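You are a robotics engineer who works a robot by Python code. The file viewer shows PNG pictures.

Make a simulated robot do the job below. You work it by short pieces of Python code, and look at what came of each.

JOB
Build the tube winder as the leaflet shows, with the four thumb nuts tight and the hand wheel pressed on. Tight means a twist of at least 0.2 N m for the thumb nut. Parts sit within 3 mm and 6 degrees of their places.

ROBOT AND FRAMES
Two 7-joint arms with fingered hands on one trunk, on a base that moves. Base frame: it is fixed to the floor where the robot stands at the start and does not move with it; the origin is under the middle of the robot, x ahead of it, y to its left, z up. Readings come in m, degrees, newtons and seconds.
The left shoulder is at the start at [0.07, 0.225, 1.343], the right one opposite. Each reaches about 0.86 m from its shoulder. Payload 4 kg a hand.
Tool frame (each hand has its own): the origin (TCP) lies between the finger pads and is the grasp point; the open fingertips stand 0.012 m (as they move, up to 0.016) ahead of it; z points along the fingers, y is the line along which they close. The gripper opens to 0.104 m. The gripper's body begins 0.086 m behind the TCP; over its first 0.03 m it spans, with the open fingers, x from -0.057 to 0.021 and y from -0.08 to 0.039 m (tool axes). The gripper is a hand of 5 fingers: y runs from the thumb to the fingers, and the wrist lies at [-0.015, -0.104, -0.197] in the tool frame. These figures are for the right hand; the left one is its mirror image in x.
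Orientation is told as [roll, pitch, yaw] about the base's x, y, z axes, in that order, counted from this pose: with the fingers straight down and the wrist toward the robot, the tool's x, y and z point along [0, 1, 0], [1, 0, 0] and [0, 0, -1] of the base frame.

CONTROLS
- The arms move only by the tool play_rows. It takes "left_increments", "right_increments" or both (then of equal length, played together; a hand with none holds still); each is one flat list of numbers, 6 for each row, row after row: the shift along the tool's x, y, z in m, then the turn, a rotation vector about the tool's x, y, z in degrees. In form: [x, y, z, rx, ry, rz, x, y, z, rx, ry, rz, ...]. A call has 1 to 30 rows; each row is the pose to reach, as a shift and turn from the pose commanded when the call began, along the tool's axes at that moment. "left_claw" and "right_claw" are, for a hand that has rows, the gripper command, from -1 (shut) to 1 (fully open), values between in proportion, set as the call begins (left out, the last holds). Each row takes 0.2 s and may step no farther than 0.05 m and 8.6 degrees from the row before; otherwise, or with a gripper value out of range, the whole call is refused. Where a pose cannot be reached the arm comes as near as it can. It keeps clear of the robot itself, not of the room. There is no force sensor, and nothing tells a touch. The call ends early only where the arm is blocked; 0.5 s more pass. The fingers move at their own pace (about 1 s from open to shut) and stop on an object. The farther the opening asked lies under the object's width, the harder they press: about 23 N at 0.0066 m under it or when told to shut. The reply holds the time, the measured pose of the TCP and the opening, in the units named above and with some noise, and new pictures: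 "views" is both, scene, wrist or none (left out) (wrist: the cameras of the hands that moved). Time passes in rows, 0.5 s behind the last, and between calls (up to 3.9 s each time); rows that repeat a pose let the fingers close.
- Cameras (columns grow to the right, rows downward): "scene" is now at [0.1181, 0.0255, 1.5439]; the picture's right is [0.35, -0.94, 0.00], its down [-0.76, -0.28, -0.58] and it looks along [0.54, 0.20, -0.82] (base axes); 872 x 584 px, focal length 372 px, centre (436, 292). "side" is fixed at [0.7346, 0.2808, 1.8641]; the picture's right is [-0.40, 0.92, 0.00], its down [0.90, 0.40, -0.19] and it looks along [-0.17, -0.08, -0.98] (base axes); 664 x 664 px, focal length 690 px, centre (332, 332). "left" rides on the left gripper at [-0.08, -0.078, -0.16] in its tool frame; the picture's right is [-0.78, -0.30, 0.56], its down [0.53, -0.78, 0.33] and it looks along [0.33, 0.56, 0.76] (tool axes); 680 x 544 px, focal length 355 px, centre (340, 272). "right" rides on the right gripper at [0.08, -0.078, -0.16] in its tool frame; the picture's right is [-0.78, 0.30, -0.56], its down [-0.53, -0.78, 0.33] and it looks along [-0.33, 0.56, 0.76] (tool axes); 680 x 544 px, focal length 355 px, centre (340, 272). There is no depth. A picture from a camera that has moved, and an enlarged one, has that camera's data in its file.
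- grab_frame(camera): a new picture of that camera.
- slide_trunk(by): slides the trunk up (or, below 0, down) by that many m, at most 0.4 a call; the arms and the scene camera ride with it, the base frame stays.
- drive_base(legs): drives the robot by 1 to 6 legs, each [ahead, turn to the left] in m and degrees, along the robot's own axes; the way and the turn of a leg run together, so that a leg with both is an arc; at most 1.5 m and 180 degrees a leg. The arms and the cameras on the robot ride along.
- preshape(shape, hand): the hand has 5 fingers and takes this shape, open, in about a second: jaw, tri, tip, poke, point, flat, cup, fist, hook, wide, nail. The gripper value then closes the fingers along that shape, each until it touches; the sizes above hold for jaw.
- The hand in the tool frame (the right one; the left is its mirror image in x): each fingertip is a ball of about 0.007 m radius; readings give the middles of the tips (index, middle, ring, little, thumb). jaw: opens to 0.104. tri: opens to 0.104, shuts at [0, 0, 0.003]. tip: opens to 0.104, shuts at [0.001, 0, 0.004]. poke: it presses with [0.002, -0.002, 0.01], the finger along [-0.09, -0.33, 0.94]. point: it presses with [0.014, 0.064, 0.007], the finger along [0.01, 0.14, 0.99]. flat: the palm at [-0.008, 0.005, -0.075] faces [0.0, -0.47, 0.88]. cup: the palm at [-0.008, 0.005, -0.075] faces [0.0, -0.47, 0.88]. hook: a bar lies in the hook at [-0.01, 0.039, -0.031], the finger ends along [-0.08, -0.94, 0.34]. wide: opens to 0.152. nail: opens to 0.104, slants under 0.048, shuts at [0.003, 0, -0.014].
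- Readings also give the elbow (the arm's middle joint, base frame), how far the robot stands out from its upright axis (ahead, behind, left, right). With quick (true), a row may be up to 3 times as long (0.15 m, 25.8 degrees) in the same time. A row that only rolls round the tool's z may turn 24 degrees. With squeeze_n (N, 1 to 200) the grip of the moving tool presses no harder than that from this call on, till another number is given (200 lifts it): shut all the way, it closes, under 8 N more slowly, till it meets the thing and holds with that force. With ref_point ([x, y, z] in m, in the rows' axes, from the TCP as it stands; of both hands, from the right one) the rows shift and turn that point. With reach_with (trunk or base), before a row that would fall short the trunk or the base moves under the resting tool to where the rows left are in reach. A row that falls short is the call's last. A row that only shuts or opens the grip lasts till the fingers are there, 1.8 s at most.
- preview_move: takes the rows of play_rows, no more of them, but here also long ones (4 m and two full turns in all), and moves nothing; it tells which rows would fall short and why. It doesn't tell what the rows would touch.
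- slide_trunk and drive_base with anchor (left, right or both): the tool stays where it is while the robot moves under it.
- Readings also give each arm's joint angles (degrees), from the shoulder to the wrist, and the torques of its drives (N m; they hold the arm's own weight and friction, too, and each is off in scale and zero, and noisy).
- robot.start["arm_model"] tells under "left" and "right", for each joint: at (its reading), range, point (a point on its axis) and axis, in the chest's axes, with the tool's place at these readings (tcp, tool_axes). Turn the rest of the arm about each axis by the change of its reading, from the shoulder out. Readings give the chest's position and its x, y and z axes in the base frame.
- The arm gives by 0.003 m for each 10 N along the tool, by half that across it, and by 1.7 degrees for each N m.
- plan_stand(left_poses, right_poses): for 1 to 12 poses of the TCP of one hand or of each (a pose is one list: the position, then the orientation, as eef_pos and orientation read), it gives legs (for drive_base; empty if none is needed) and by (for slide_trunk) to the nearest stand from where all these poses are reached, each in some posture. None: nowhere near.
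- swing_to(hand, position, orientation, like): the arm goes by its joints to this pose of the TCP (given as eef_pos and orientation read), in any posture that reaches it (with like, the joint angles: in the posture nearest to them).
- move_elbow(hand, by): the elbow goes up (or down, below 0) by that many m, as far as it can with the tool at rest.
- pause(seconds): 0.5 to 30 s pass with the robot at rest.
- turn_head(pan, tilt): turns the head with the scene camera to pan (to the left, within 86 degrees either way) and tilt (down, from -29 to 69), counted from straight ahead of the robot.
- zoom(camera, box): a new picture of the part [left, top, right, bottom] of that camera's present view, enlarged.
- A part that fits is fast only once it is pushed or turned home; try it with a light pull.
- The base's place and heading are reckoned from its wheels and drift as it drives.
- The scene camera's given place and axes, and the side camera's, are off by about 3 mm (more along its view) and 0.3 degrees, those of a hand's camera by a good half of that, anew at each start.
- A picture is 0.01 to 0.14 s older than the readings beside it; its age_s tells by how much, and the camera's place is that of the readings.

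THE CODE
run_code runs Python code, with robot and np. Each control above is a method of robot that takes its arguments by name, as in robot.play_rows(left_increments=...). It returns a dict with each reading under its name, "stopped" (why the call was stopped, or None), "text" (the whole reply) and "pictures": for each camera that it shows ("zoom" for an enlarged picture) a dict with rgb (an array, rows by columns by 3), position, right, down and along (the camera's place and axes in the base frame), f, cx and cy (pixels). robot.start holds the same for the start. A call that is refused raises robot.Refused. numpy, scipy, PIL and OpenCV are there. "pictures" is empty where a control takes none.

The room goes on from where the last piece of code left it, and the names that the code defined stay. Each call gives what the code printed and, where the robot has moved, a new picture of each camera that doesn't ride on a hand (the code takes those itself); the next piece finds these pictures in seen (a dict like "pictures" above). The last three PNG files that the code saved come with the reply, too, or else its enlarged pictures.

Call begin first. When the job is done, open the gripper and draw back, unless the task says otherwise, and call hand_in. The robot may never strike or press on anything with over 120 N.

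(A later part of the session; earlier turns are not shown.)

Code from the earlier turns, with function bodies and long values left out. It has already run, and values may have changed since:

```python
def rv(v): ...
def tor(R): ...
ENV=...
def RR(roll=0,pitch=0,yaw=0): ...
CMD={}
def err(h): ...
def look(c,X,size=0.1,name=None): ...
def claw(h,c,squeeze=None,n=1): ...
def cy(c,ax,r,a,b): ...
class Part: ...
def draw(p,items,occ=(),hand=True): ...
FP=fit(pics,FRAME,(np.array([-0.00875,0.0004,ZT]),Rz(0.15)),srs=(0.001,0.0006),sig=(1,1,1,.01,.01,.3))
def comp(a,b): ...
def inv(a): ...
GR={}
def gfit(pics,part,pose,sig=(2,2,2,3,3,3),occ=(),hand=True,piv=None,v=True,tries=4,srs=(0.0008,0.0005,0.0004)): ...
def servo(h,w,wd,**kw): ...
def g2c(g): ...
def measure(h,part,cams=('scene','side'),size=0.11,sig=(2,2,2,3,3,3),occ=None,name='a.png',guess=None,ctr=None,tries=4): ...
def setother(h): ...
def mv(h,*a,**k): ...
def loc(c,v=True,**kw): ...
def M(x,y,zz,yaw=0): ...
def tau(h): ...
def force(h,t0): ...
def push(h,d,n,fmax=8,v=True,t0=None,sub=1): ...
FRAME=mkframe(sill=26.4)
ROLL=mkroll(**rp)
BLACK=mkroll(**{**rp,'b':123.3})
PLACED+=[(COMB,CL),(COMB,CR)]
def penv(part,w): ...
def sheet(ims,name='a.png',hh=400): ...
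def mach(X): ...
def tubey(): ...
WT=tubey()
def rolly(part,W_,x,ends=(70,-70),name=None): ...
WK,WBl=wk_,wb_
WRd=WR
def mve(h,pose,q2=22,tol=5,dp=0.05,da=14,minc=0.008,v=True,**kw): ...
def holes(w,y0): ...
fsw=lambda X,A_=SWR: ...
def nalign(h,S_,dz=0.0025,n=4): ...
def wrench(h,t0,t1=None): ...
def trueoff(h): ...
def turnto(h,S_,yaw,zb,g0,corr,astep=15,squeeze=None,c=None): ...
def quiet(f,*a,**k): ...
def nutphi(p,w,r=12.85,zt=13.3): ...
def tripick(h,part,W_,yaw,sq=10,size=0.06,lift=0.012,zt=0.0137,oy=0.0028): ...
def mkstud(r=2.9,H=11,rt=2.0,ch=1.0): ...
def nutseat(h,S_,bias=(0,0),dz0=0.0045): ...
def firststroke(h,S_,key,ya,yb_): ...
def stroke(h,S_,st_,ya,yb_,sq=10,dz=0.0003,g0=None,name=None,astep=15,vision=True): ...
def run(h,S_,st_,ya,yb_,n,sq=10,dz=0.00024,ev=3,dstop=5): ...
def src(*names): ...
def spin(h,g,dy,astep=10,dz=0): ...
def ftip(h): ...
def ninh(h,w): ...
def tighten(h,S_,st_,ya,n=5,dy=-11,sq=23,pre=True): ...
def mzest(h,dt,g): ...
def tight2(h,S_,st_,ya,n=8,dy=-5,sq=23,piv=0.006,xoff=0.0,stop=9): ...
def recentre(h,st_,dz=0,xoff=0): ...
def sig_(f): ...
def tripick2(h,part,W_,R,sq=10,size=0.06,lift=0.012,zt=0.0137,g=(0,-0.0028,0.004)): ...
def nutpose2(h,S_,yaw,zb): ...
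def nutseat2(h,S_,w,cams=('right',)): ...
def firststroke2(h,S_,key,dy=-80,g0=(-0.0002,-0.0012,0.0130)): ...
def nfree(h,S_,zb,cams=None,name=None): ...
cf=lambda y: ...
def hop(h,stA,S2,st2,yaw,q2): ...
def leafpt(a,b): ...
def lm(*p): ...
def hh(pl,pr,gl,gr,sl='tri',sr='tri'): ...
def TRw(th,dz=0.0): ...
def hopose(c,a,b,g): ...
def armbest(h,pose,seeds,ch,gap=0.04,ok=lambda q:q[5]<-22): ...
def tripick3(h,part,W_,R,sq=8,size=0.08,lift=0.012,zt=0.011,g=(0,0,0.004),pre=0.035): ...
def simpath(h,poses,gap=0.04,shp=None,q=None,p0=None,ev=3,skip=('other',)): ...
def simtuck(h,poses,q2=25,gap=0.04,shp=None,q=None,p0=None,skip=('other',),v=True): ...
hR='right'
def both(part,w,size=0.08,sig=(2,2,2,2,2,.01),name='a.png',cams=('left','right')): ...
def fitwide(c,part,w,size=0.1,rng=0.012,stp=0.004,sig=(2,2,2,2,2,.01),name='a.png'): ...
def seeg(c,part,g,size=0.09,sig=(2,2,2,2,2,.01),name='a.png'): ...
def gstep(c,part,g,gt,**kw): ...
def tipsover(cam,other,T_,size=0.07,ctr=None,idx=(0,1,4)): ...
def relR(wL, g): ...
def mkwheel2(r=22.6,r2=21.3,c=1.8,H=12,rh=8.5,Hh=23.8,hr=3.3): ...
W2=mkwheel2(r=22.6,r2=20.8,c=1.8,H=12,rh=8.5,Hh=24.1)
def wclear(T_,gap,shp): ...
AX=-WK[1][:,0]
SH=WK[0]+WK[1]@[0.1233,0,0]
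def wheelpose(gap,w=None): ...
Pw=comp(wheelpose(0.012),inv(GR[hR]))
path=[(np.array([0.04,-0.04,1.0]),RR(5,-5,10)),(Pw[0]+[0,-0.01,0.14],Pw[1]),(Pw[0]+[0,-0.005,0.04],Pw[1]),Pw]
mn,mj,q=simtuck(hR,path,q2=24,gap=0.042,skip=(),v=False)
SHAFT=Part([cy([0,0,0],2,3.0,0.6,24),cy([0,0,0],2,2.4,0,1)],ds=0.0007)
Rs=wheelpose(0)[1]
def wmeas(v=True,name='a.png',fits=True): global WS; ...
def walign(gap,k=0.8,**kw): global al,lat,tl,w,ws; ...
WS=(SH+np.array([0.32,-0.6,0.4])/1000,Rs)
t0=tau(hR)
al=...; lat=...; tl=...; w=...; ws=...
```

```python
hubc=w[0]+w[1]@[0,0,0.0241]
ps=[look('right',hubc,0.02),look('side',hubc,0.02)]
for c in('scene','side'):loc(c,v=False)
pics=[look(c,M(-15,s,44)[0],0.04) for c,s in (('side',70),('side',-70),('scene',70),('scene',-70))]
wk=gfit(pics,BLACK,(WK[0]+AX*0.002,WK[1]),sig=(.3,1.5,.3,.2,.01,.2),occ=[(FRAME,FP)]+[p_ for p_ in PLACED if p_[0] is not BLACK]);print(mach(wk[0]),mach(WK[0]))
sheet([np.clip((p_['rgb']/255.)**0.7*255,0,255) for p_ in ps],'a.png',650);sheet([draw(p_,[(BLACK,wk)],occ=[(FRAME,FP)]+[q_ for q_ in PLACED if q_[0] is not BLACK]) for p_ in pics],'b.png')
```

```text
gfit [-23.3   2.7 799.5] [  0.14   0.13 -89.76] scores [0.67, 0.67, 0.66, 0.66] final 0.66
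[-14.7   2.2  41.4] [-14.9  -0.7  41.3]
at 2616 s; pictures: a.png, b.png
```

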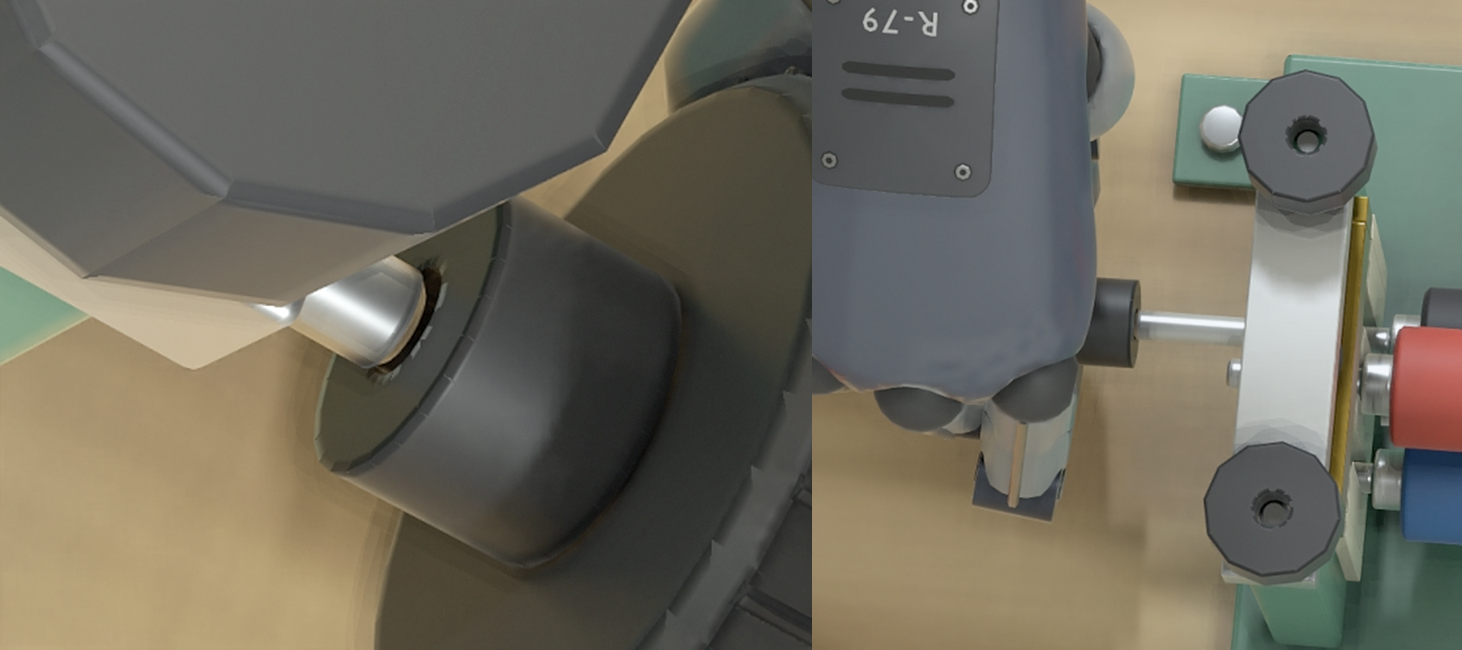

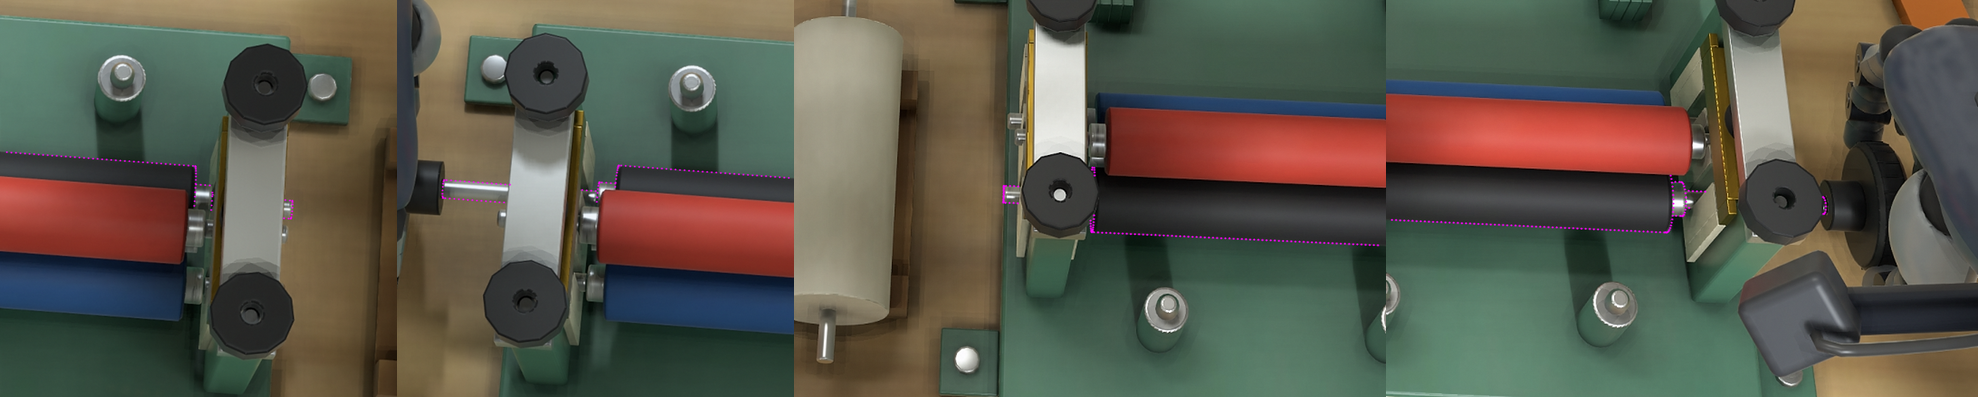

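```python
WS=(SH+np.array([0.32,-0.6+2.8,0.4])/1000,Rs)
def crop(): return np.clip((look('right',WS[0],0.016)['rgb']/255.)**0.7*255,0,255)
push(hR,list(-AX*0.0045),1,fmax=99,v=False);t0=tau(hR);w,ws,lat,al,tl=wmeas(fits=False,name=None);ims=[crop()]
push(hR,[-0.0002,0,-0.0008],1,fmax=99,v=False);w,ws,lat,al,tl=wmeas(fits=False,name=None);ims.append(crop())
for i in range(4):
    push(hR,list(AX*0.0012),1,fmax=99,v=False);F=force(hR,t0);w,ws,lat,al,tl=wmeas(fits=False,name=None);print('   F',np.round(F,1));ims.append(crop())
    if F[1]<-4:break
sheet(ims,'a.png',440)
```

```text
hub-shaft: u 0.53 z 0.35 along -0.48 tilt(u,z) [0.2 0. ] shaft [0.32 2.2  0.4 ] inh [-5.9 -1.9  3.1] [ 1.    -0.018  0.006] [ 1.2  0.7 -0.4]
hub-shaft: u 0.54 z -0.33 along -0.70 tilt(u,z) [0.2 0. ] shaft [0.32 2.2  0.4 ] inh [-5.8 -1.7  2.9] [ 1.    -0.018  0.003] [1.4 0.2 0.2]
hub-shaft: u 0.61 z -1.35 along 0.70 tilt(u,z) [ 1.  -0.1] shaft [0.32 2.2  0.4 ] inh [-6.2 -2.   3.1] [ 1.    -0.018 -0.01 ] [1.  0.1 1.2]
   F [-1.4 -3.2 -0.5]
hub-shaft: u 0.23 z -1.62 along 1.16 tilt(u,z) [ 0.7 -0. ] shaft [0.32 2.2  0.4 ] inh [-6.3 -1.7  3.4] [ 1.    -0.018 -0.006] [ 0.7  0.2 -0.1]
   F [-2.1 -2.5  0.4]
hub-shaft: u 0.26 z -1.28 along 2.58 tilt(u,z) [ 0.4 -0. ] shaft [0.32 2.2  0.4 ] inh [-5.9 -1.7  3. ] [ 1.    -0.018 -0.   ] [ 1.  -0.1  0.7]
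   F [-1.9 -2.5  0.2]
hub-shaft: u 0.25 z -1.34 along 3.43 tilt(u,z) [0.7 0. ] shaft [0.32 2.2  0.4 ] inh [-5.9 -1.8  3. ] [ 1.    -0.018 -0.006] [ 1.  -1.1 -0.3]
   F [-2.1 -2.8  0.2]
at 2622 s; pictures: scene, side, a.png
```

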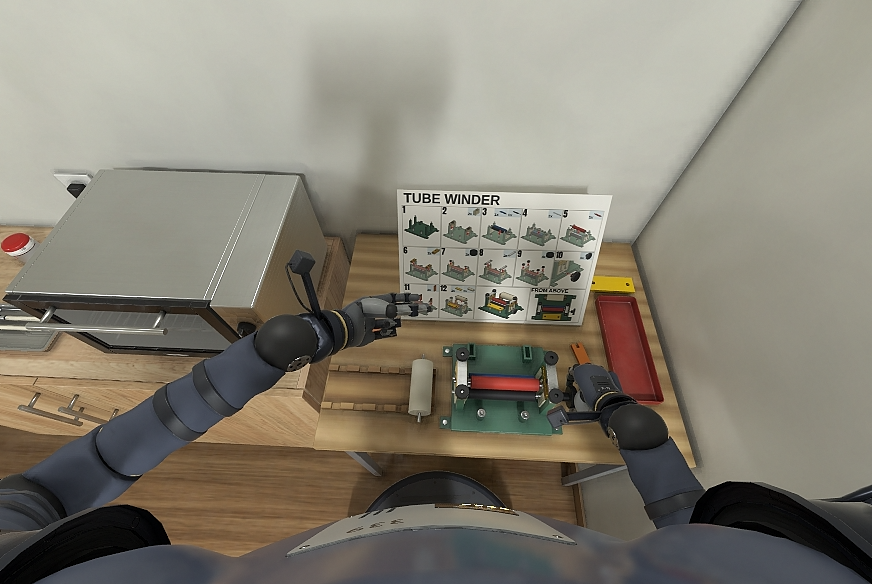

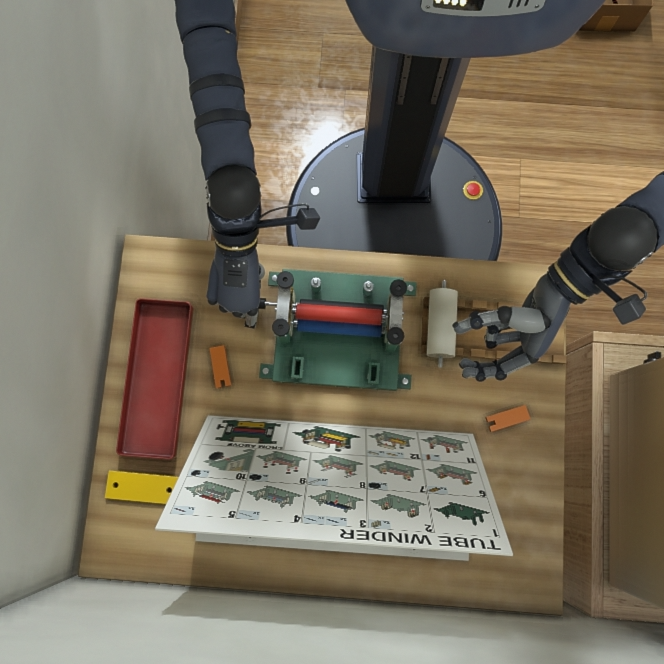

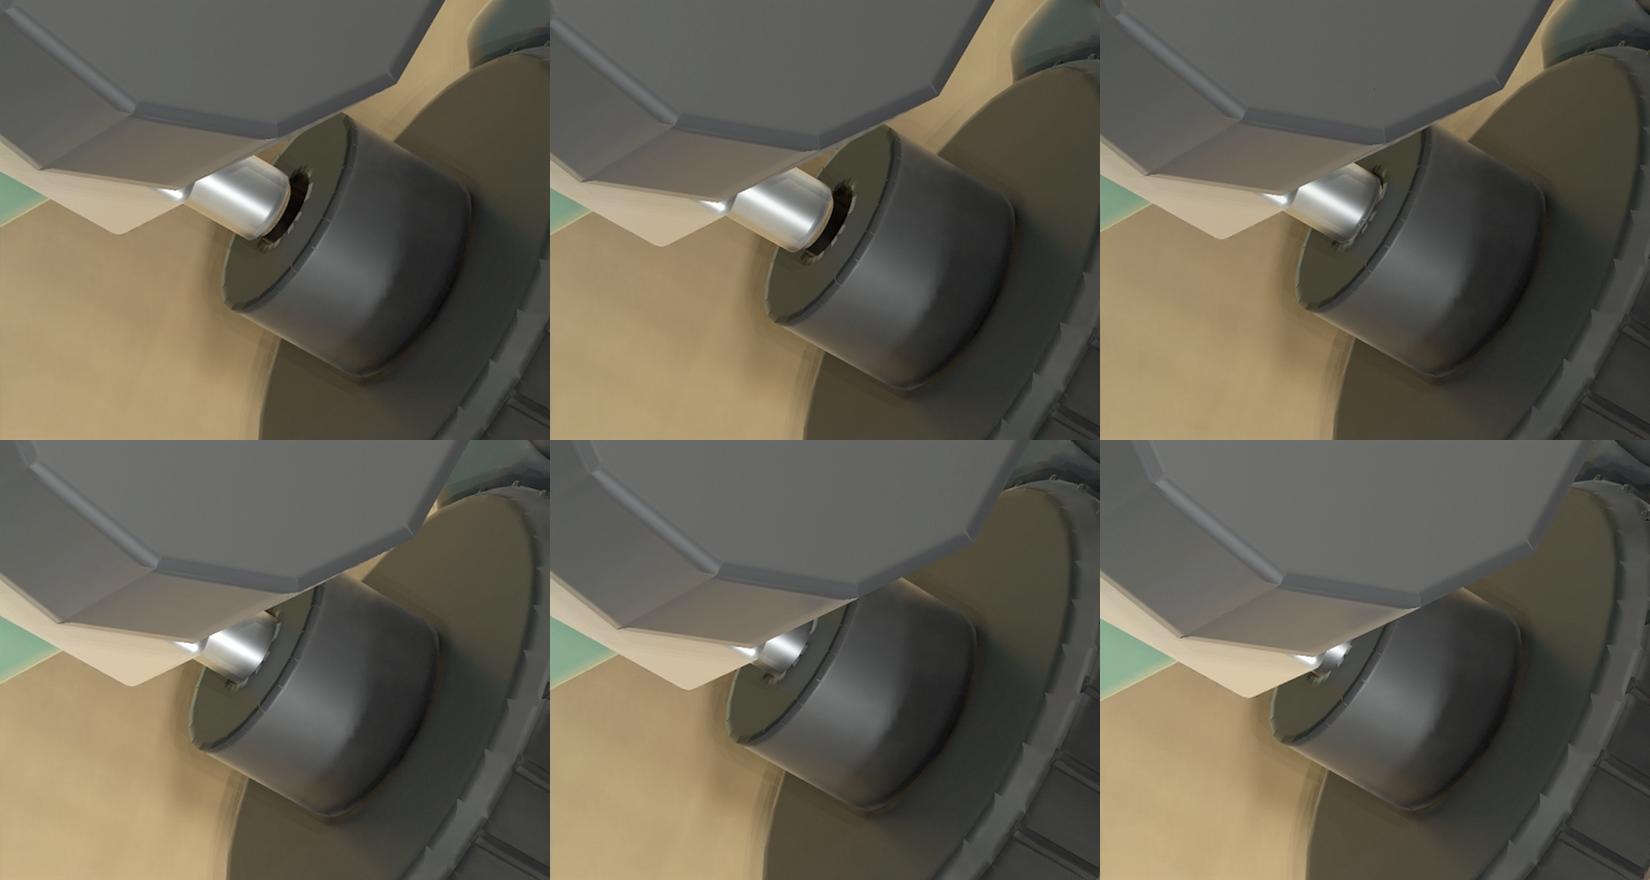

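```python
t0=tau(hR)
for i in range(9):
    push(hR,list(AX*0.0014),1,fmax=99,v=False);F=force(hR,t0);w,ws,lat,al,tl=wmeas(fits=False,name='a.png');print('   F',np.round(F,1),ftip(hR)[0],ftip(hR)[2])
    if F[1]<-5 or np.abs(tl).max()>3:break
```

```text
hub-shaft: u 0.34 z -0.87 along 5.58 tilt(u,z) [0.4 0. ] shaft [0.32 2.2  0.4 ] inh [-5.9 -1.8  3.1] [ 1.    -0.018  0.001] [0.6 0.1 0.1]
   F [0.4 1.  0.3] [-0.5, 25.8, 4.0] [0.6, -28.6, 3.0]
hub-shaft: u 0.30 z -1.25 along 6.45 tilt(u,z) [0.1 0. ] shaft [0.32 2.2  0.4 ] inh [-6.  -1.8  3.1] [ 1.    -0.018  0.005] [-0.2  0.3 -0.8]
   F [-0.3 -0.9  0.7] [-0.5, 25.8, 4.0] [0.6, -28.6, 3.0]
hub-shaft: u 0.25 z -1.18 along 7.96 tilt(u,z) [0.3 0. ] shaft [0.32 2.2  0.4 ] inh [-5.7 -1.8  2.8] [ 1.    -0.018  0.002] [ 0.7 -0.6  0.5]
   F [-0.2 -0.5  0.5] [-0.5, 25.8, 4.0] [0.6, -28.6, 3.0]
hub-shaft: u 0.30 z -1.11 along 8.94 tilt(u,z) [ 1.1 -0. ] shaft [0.32 2.2  0.4 ] inh [-5.9 -1.8  3.1] [ 1.    -0.018 -0.012] [1.5 0.  0.1]
   F [-0.1 -1.3  0.5] [-0.5, 25.8, 4.0] [0.6, -28.6, 3.0]
hub-shaft: u 0.42 z -0.42 along 11.46 tilt(u,z) [0.4 0. ] shaft [0.32 2.2  0.4 ] inh [-5.8 -2.4  2.3] [ 1.    -0.018 -0.   ] [ 0.5 -1.7  1. ]
   F [ 0.2 -0.6 -0.4] [-0.5, 25.8, 4.0] [0.6, -28.6, 3.0]
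hub-shaft: u -0.07 z 0.27 along 12.27 tilt(u,z) [0.2 0. ] shaft [0.32 2.2  0.4 ] inh [-5.7 -1.8  2.6] [ 1.    -0.018  0.005] [ 1.  -0.1 -0.1]
   F [-0.1 -0.9  0.5] [-0.5, 25.8, 4.0] [0.6, -28.6, 3.0]
hub-shaft: u -0.08 z 0.29 along 12.30 tilt(u,z) [0.2 0. ] shaft [0.32 2.2  0.4 ] inh [-5.9 -1.9  2.6] [ 1.    -0.018  0.004] [ 1.1 -1.2 -0.3]
   F [-0.4 -3.1  1.3] [-0.5, 25.8, 4.0] [0.6, -28.6, 3.0]
hub-shaft: u -1.10 z 1.89 along 11.75 tilt(u,z) [-1.4 -0.1] shaft [0.32 2.2  0.4 ] inh [-5.4 -2.9 -0.3] [ 0.999 -0.018  0.028] [ 2.6 -2.2 -0. ]
   F [ 0.2 -5.3  0.7] [-0.5, 25.8, 4.0] [-0.6, -29.1, 3.4]
at 2635 s; pictures: scene, side, a.png
```

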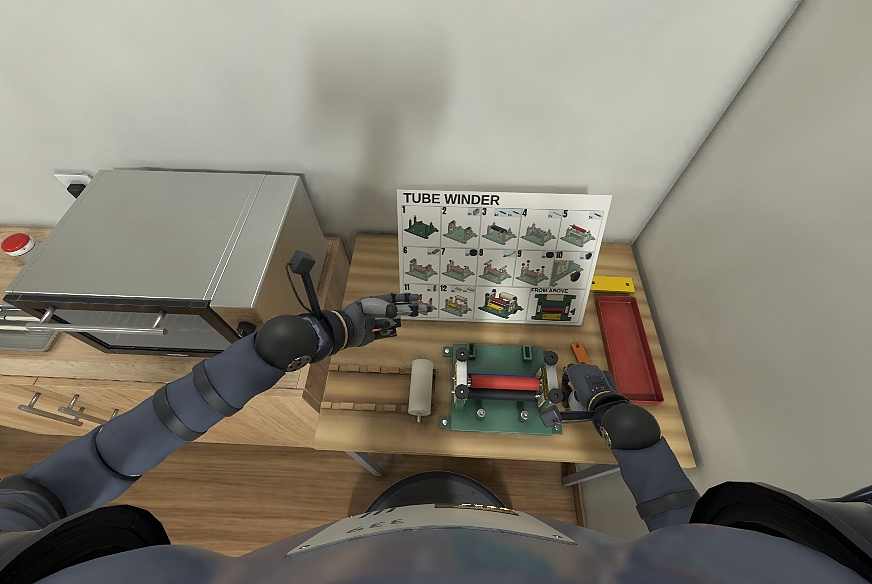

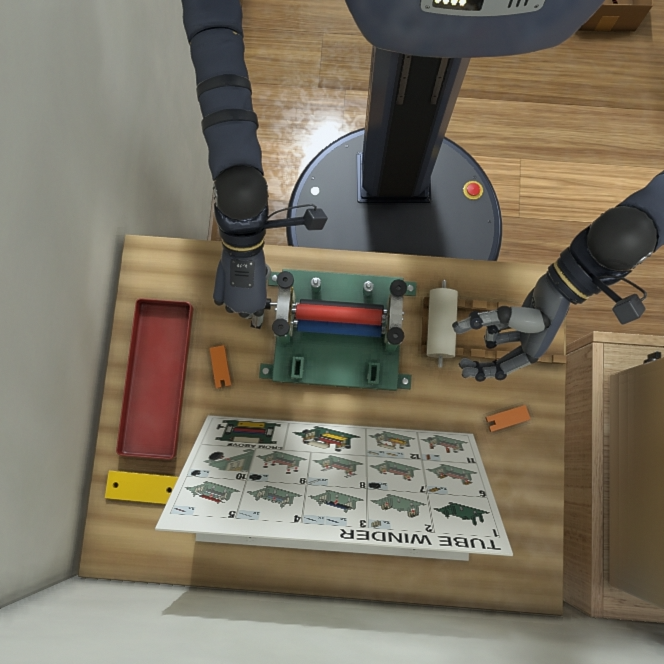

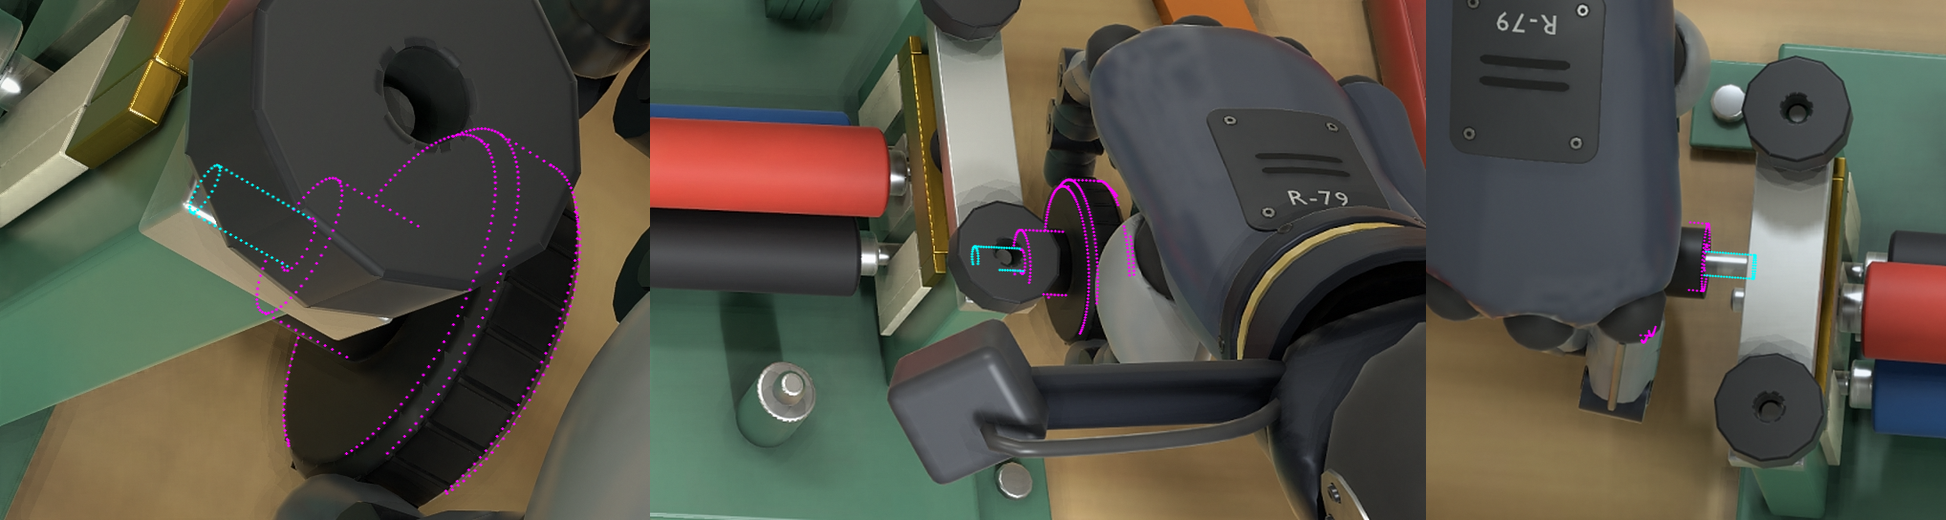

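```python
def hubv():
    "hub face and roller, along the shaft (machine y, mm), from the side camera"
    loc('side',v=False);p_=look('side',M(-15,-110,41)[0],0.03);p2=[look('side',M(-15,s,44)[0],0.04) for s in(70,-70)]+[look('scene',M(-15,s,44)[0],0.04) for s in(70,-70)]
    occ=[(FRAME,FP)]+[q_ for q_ in PLACED if q_[0] is not BLACK]
    wk=quiet(gfit,p2,BLACK,hubv.wk,sig=(.1,1.5,.1,.1,.01,.1),occ=occ,tries=5);hubv.wk=wk
    ww=quiet(gfit,[p_,look('scene',M(-15,-125,41)[0],0.05)],W2,hubv.ww,sig=(.1,1.5,.1,.1,.1,.01),occ=[(FRAME,FP)]+PLACED,tries=5);hubv.ww=ww
    yk=mach(wk[0])[1];yh=mach(ww[0]+ww[1]@[0,0,0.0241])[1];print('roller y %.1f hub face y %.1f, hub-roller %.1f'%(yk,yh,yh-yk));return draw(p_,[(W2,ww)])
hubv.wk=wk;hubv.ww=(WS[0]+[0,0,-0.0006]+AX*(0.0123-0.0241),Rs);ims=[hubv()]
print(claw(hR,-1,squeeze=18,n=3),ftip(hR))
for i in range(7):
    push(hR,list(AX*0.0015),1,fmax=99,v=False);F=force(hR,t0);print('   F',np.round(F,1),ftip(hR)[0],ftip(hR)[2],err(hR)[0])
    if F[1]<-14 or ftip(hR)[2][0]<-4:break
ims.append(hubv());sheet(ims,'a.png')
```

```text
roller y 2.3 hub face y -110.0, hub-roller -112.3
0.0363 [[-0.8, 26.2, 3.6], [-8.1, -1.3, -57.2], [-1.0, -28.0, 2.3]]
   F [-0.1 -8.3  1. ] [-0.8, 26.2, 3.6] [-1.0, -28.0, 2.3] [ 2.4 -3.3 -0. ]
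   F [ -0.  -10.6   1.8] [-0.8, 26.2, 3.6] [-1.0, -28.0, 2.3] [-0.1 -4.9 -0.2]
   F [ -1.3 -12.5   1.2] [-0.8, 26.2, 3.6] [-1.0, -28.0, 2.3] [ 0.  -6.1 -0.1]
   F [ -1.8 -17.1   2.9] [-0.8, 26.2, 3.6] [-2.4, -27.6, 2.7] [ 1.2 -6.8  0.2]
roller y 2.4 hub face y -110.0, hub-roller -112.4
at 2651 s; pictures: scene, side, a.png
```

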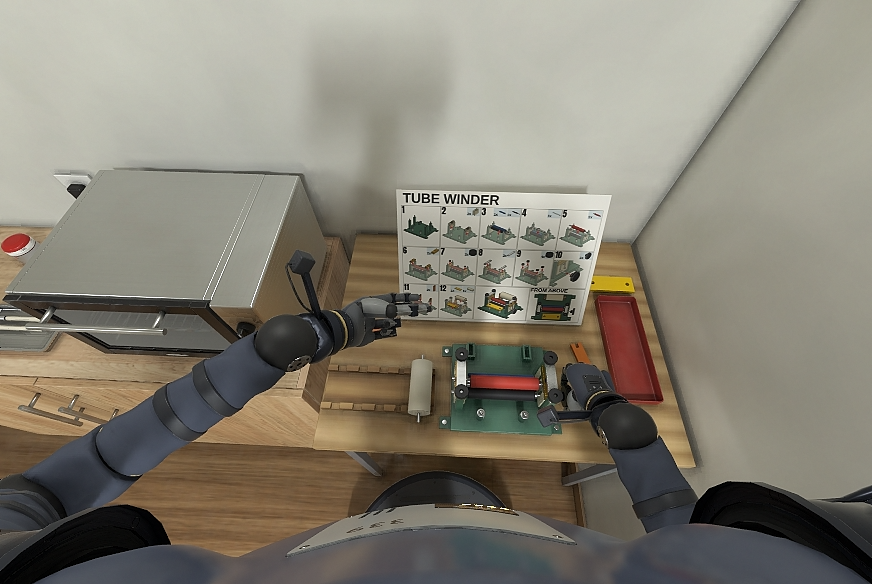

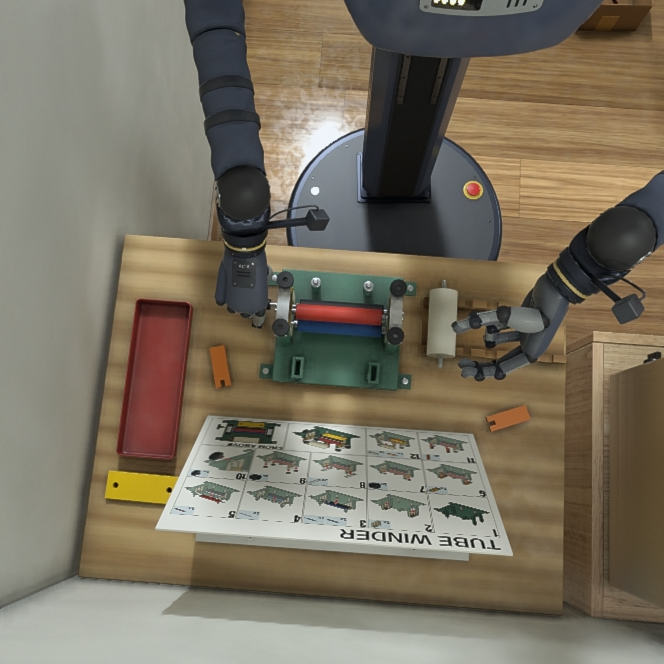

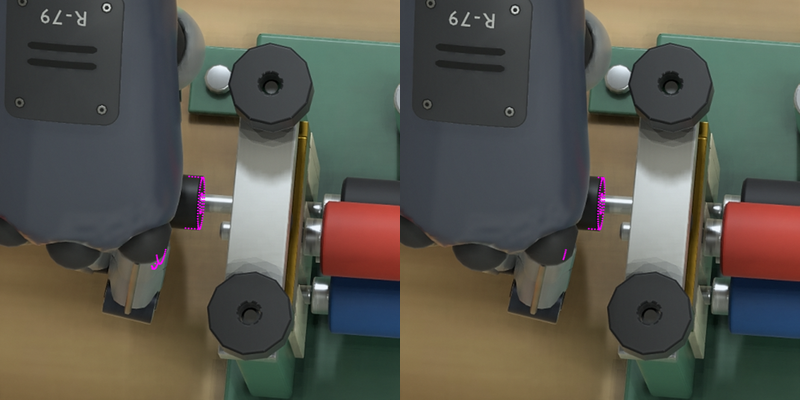

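```python
push(hR,list(-AX*0.008),2,fmax=99,v=False);print(np.round(force(hR,t0),1),err(hR)[0]);ims=[hubv()]
for i in range(4):
    push(hR,list(-AX*0.0013),1,fmax=99,v=False);F=force(hR,t0);print('   F',np.round(F,1),ftip(hR)[0],ftip(hR)[2],err(hR)[0]);ims.append(hubv())
    if F[1]>6:break
sheet(ims,'a.png')
```

```text
[ 1.9 -1.5  0.6] [ 1.1 -0.  -0. ]
roller y 2.2 hub face y -110.1, hub-roller -112.3
   F [2.2 2.9 0.1] [-0.8, 26.2, 3.6] [0.3, -27.3, 3.2] [1.  1.2 0.1]
roller y 2.3 hub face y -110.7, hub-roller -113.0
   F [ 2.6  4.3 -0.4] [-0.8, 26.2, 3.6] [-1.0, -27.9, 3.3] [0.6 0.3 0.5]
roller y 1.4 hub face y -112.2, hub-roller -113.6
   F [ 2.2  4.2 -0.4] [-0.8, 26.2, 3.6] [-1.0, -27.9, 3.3] [0.2 2.4 1. ]
roller y 0.1 hub face y -113.4, hub-roller -113.5
   F [ 0.5  3.3 -0.3] [-0.8, 26.2, 3.6] [-1.0, -27.9, 3.3] [0.6 0.3 1.3]
roller y -1.7 hub face y -114.0, hub-roller -112.3
at 2681 s; pictures: scene, side, a.png
```

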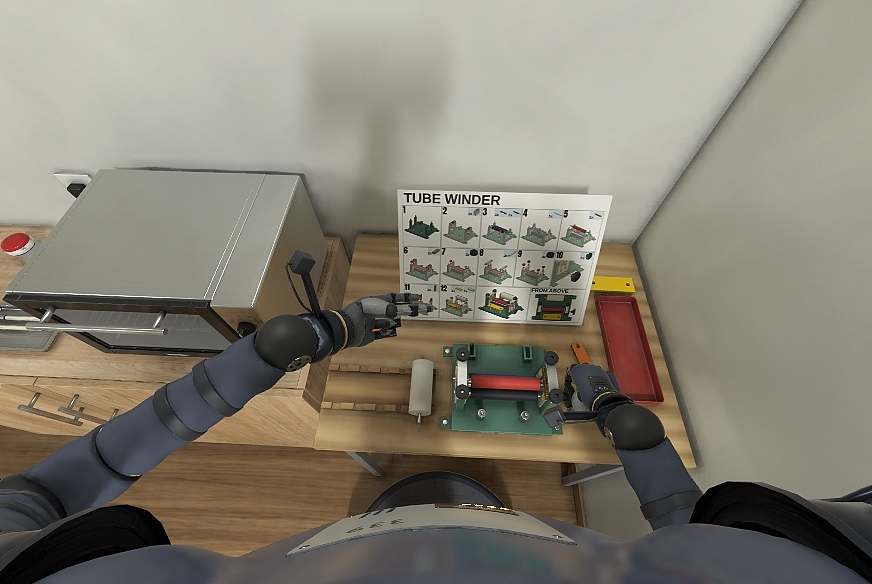

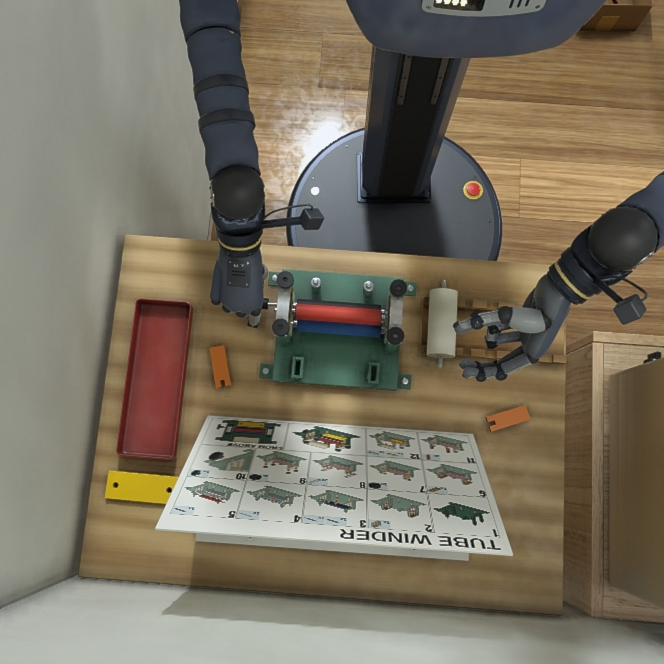

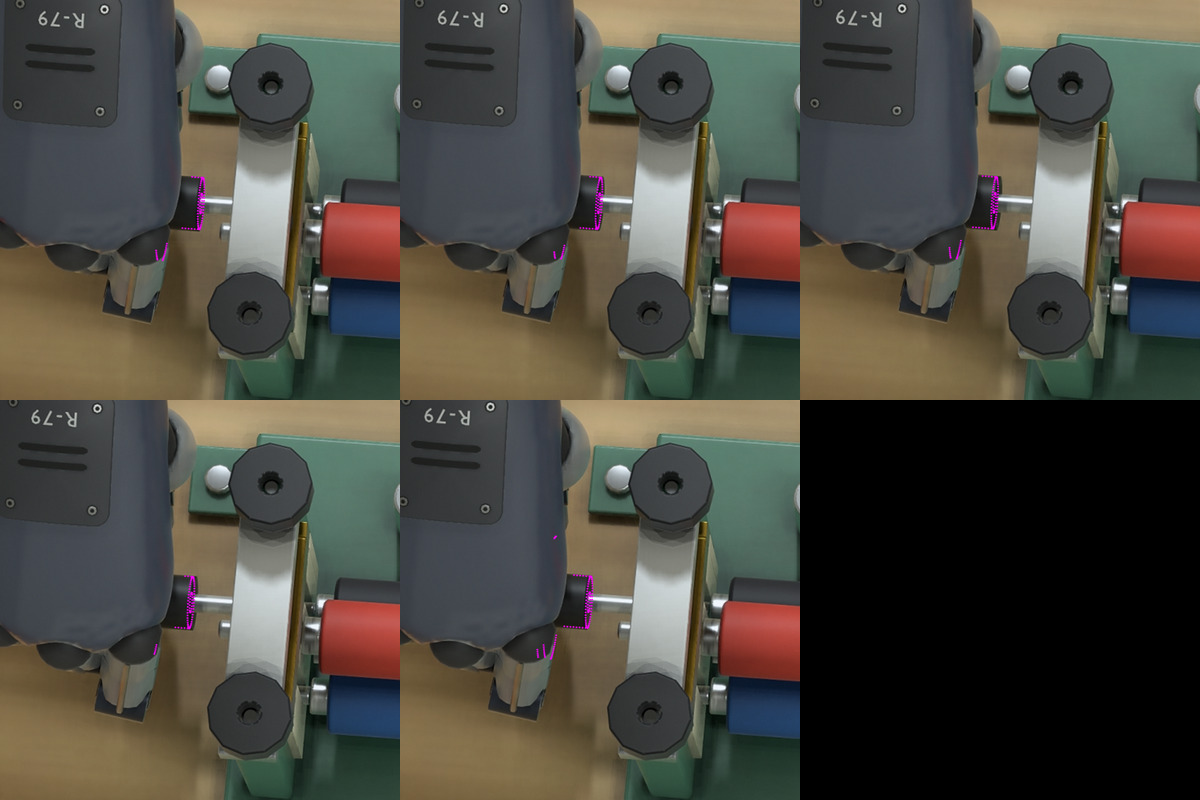

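```python
ims=[]
for i in range(5):
    push(hR,list(-AX*0.0014),1,fmax=99,v=False);F=force(hR,t0);print('   F',np.round(F,1),ftip(hR)[0],ftip(hR)[2],err(hR)[0]);ims.append(hubv())
    if F[1]>9.5:break
sheet(ims,'a.png')
```

```text
F [ 2.4  7.3 -0.9] [-0.8, 26.2, 3.6] [0.4, -28.4, 2.5] [0.7 1.4 1.4]
roller y -1.7 hub face y -114.1, hub-roller -112.4
   F [ 2.5  9.5 -1.4] [-0.8, 26.2, 3.6] [0.4, -28.4, 2.5] [1.1 2.5 1.1]
roller y -1.7 hub face y -114.1, hub-roller -112.4
   F [ 4.6 11.8 -3.3] [0.2, 25.8, 3.7] [0.4, -28.4, 2.5] [ 0.4  4.1 -1. ]
roller y -1.8 hub face y -114.2, hub-roller -112.4
at 2686 s; pictures: scene, side, a.png
```

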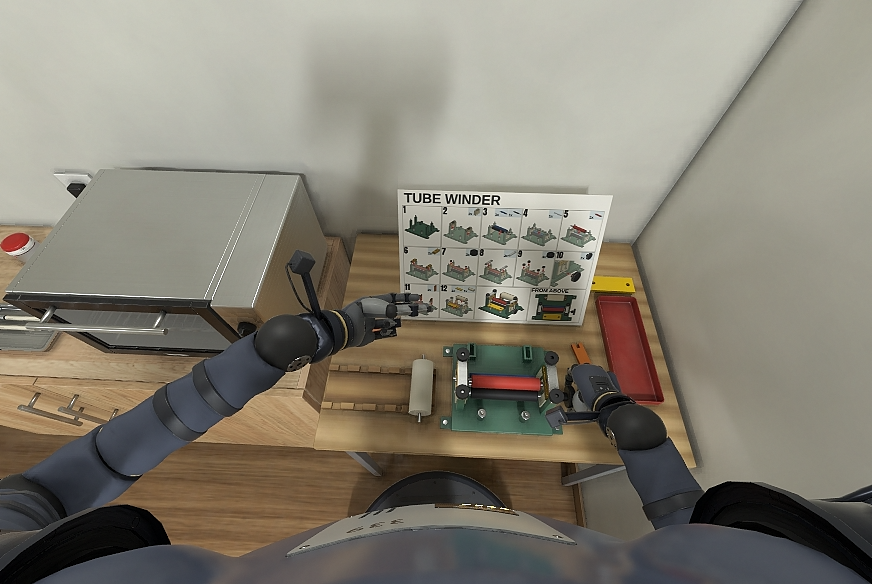

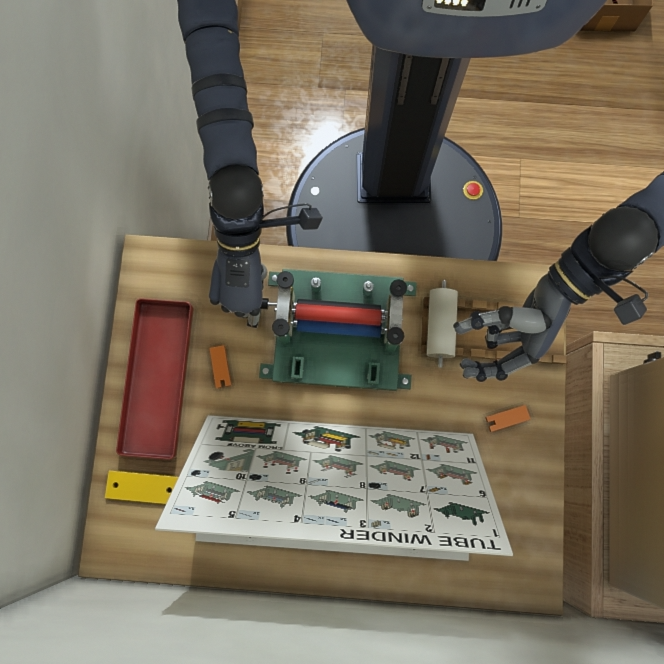

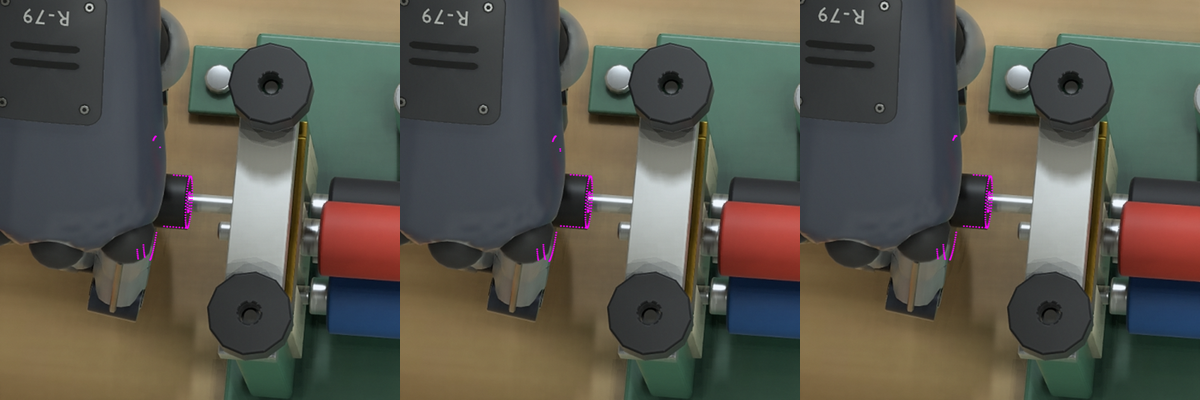

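```python
push(hR,list(AX*0.0045),2,fmax=99,v=False);hubv()
for i in range(4):
    yk=mach(hubv.wk[0])[1]
    if yk>-0.2:break
    push(hR,list(AX*min(0.0012,(0.25-yk)/1000)),1,fmax=99,v=False);hubv()
print(np.round(force(hR,t0),1));claw(hR,g2c(0.058),squeeze=8,n=2);hubv()
mv(hR,d=[0,-0.003,0.035],free=False,check=False,v=False,step=0.01);mve(hR,(CMD[hR][0]+[0,-0.03,0.04],CMD[hR][1]),q2=22,tol=4)
sheet([hubv()],'b.png');WK=hubv.wk;WW=hubv.ww
wt=tubey();wr=rolly(ROLL,WRd,0);print(mach(wt[0]),mach(wr[0]))
```

```text
roller y -1.8 hub face y -114.1, hub-roller -112.3
roller y -1.7 hub face y -114.0, hub-roller -112.3
roller y 0.5 hub face y -111.5, hub-roller -112.0
[ 0.2 -3.9  0.7]
roller y 1.3 hub face y -111.1, hub-roller -112.4
right [-0.0209 -0.1625  0.8766] [ 0.6 -0.  -0.8] q [-35.  25.   4. 128.  10. -56.  22.] (0.058, 'rwall', 'up6') [(0.0578, 'NutRB', 26), (0.06, 'NutRF', 19)] err [ 0.9 -0.1  0.8]
roller y 1.4 hub face y -111.1, hub-roller -112.5
Traceback (most recent call last):
  File "code416", line 9, in <module>
    wt=tubey();wr=rolly(ROLL,WRd,0);print(mach(wt[0]),mach(wr[0]))
  File "code127", line 5, in tubey
    w=gfit(pics,TUBE,WT,sig=(1,2,1,1,.01,1),occ=occ); print(ends_(w)); sheet([draw(p,[(TUBE,w)],occ=occ) for p in pics]); return w
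TypeError: 'float' object is not subscriptable
at 2713 s; pictures: scene, side, b.png
```

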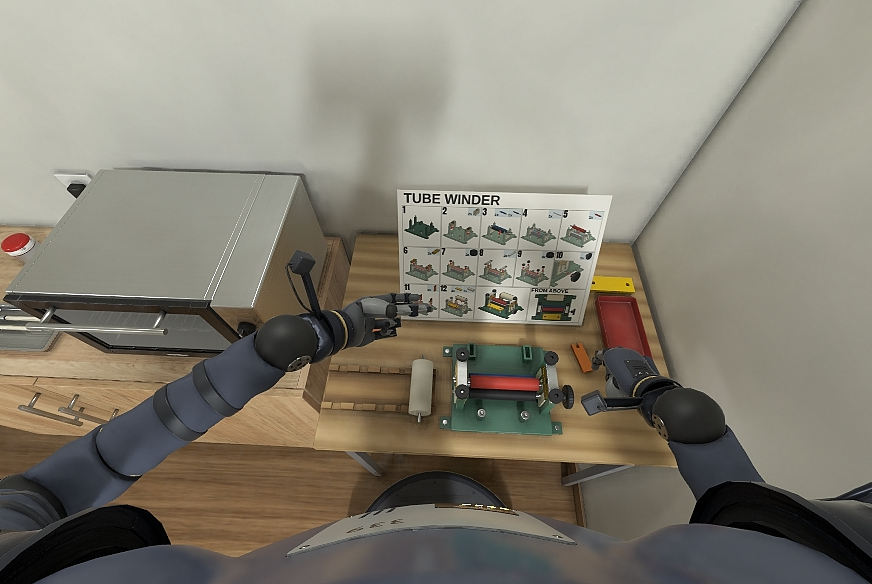

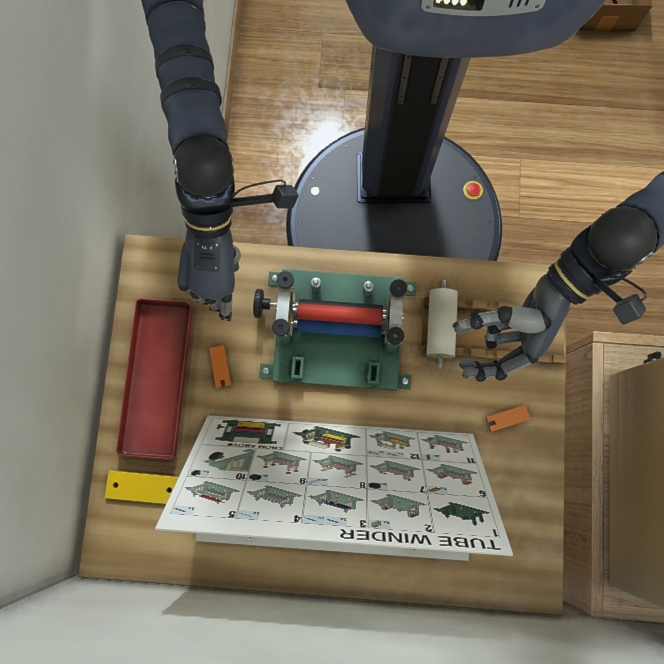

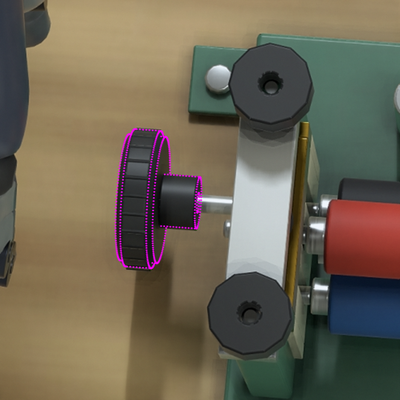

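```python
names={id(v_):k for k,v_ in globals().items() if type(v_).__name__=='Part'}
for i,(a_,b_) in enumerate(PLACED):print(i,names.get(id(a_)),mach(b_[0]))
print(WT if isinstance(WT,float) else 'WT ok')
```

```text
0 COMB [-0.7 84.6 26.6]
1 COMB [ -0.8 -83.7  26.1]
2 BLACK [-14.9  -0.7  41.3]
3 ROLL [13.1  1.1 41.2]
4 TUBE [-0.9  0.5 51. ]
5 ROLL [-1.3  0.5 67.7]
6 CAP [-0.7 83.6 73.4]
7 CAP [ -0.6 -84.2  72.5]
8 SPACER [-0.5 82.8 87.6]
9 SPACER [ -0.2 -84.7  86.7]
10 BAR [ 0.1 83.4 96. ]
11 BAR [ -0.  -84.5  94.4]
12 NUT [ 35.9 -84.1 103.6]
13 NUT [-36.  -84.  103.7]
14 NUT [-36.  84. 104.]
15 NUT [ 36.  84. 104.]
WT ok
at 2713 s; pictures: none, as the robot has not moved
```

```python
PLACED[2]=(BLACK,WK);ENV['black']=penv(BLACK,WK);PLACED.append((W2,WW));ENV['wheel']=penv(W2,WW)
def chk(i,views,sig=(.5,2,.3,.3,.01,.3),name=None,size=0.04):
    part,W_=PLACED[i];pics=[look(c,M(*x)[0],size) for c,x in views];occ=[(FRAME,FP)]+[q_ for k,q_ in enumerate(PLACED) if k!=i]
    w_=gfit(pics,part,W_,sig=sig,occ=occ,tries=5);print(i,names.get(id(part)),mach(w_[0]),'was',mach(W_[0]))
    if name:sheet([draw(p_,[(part,w_)],occ=occ) for p_ in pics],name)
    return w_
for c in('scene','side'):loc(c,v=False)
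vw=[(c,(0,s,55)) for c in('side','scene') for s in(70,-70)]
wt=chk(4,vw,name='a.png');wr=chk(5,vw);wb=chk(3,vw,name='b.png')
```

```text
gfit [ -8.1   1.3 809.4] [  0.     0.42 -90.41] scores [0.79, 0.79, 0.78, 0.76, 0.76] final 0.54
4 TUBE [ 0.5  0.8 51.3] was [-0.9  0.5 51. ]
gfit [ -9.3   0.5 825.7] [  0.01   0.19 -89.74] scores [0.74, 0.74, 0.74, 0.74, 0.74] final 0.74
5 ROLL [-0.7 -0.  67.6] was [-1.3  0.5 67.7]
gfit [  5.1   1.7 799.3] [  0.     0.09 -89.72] scores [0.75, 0.75, 0.75, 0.75, 0.75] final 0.75
3 ROLL [13.7  1.1 41.2] was [13.1  1.1 41.2]
at 2713 s; pictures: a.png, b.png
```

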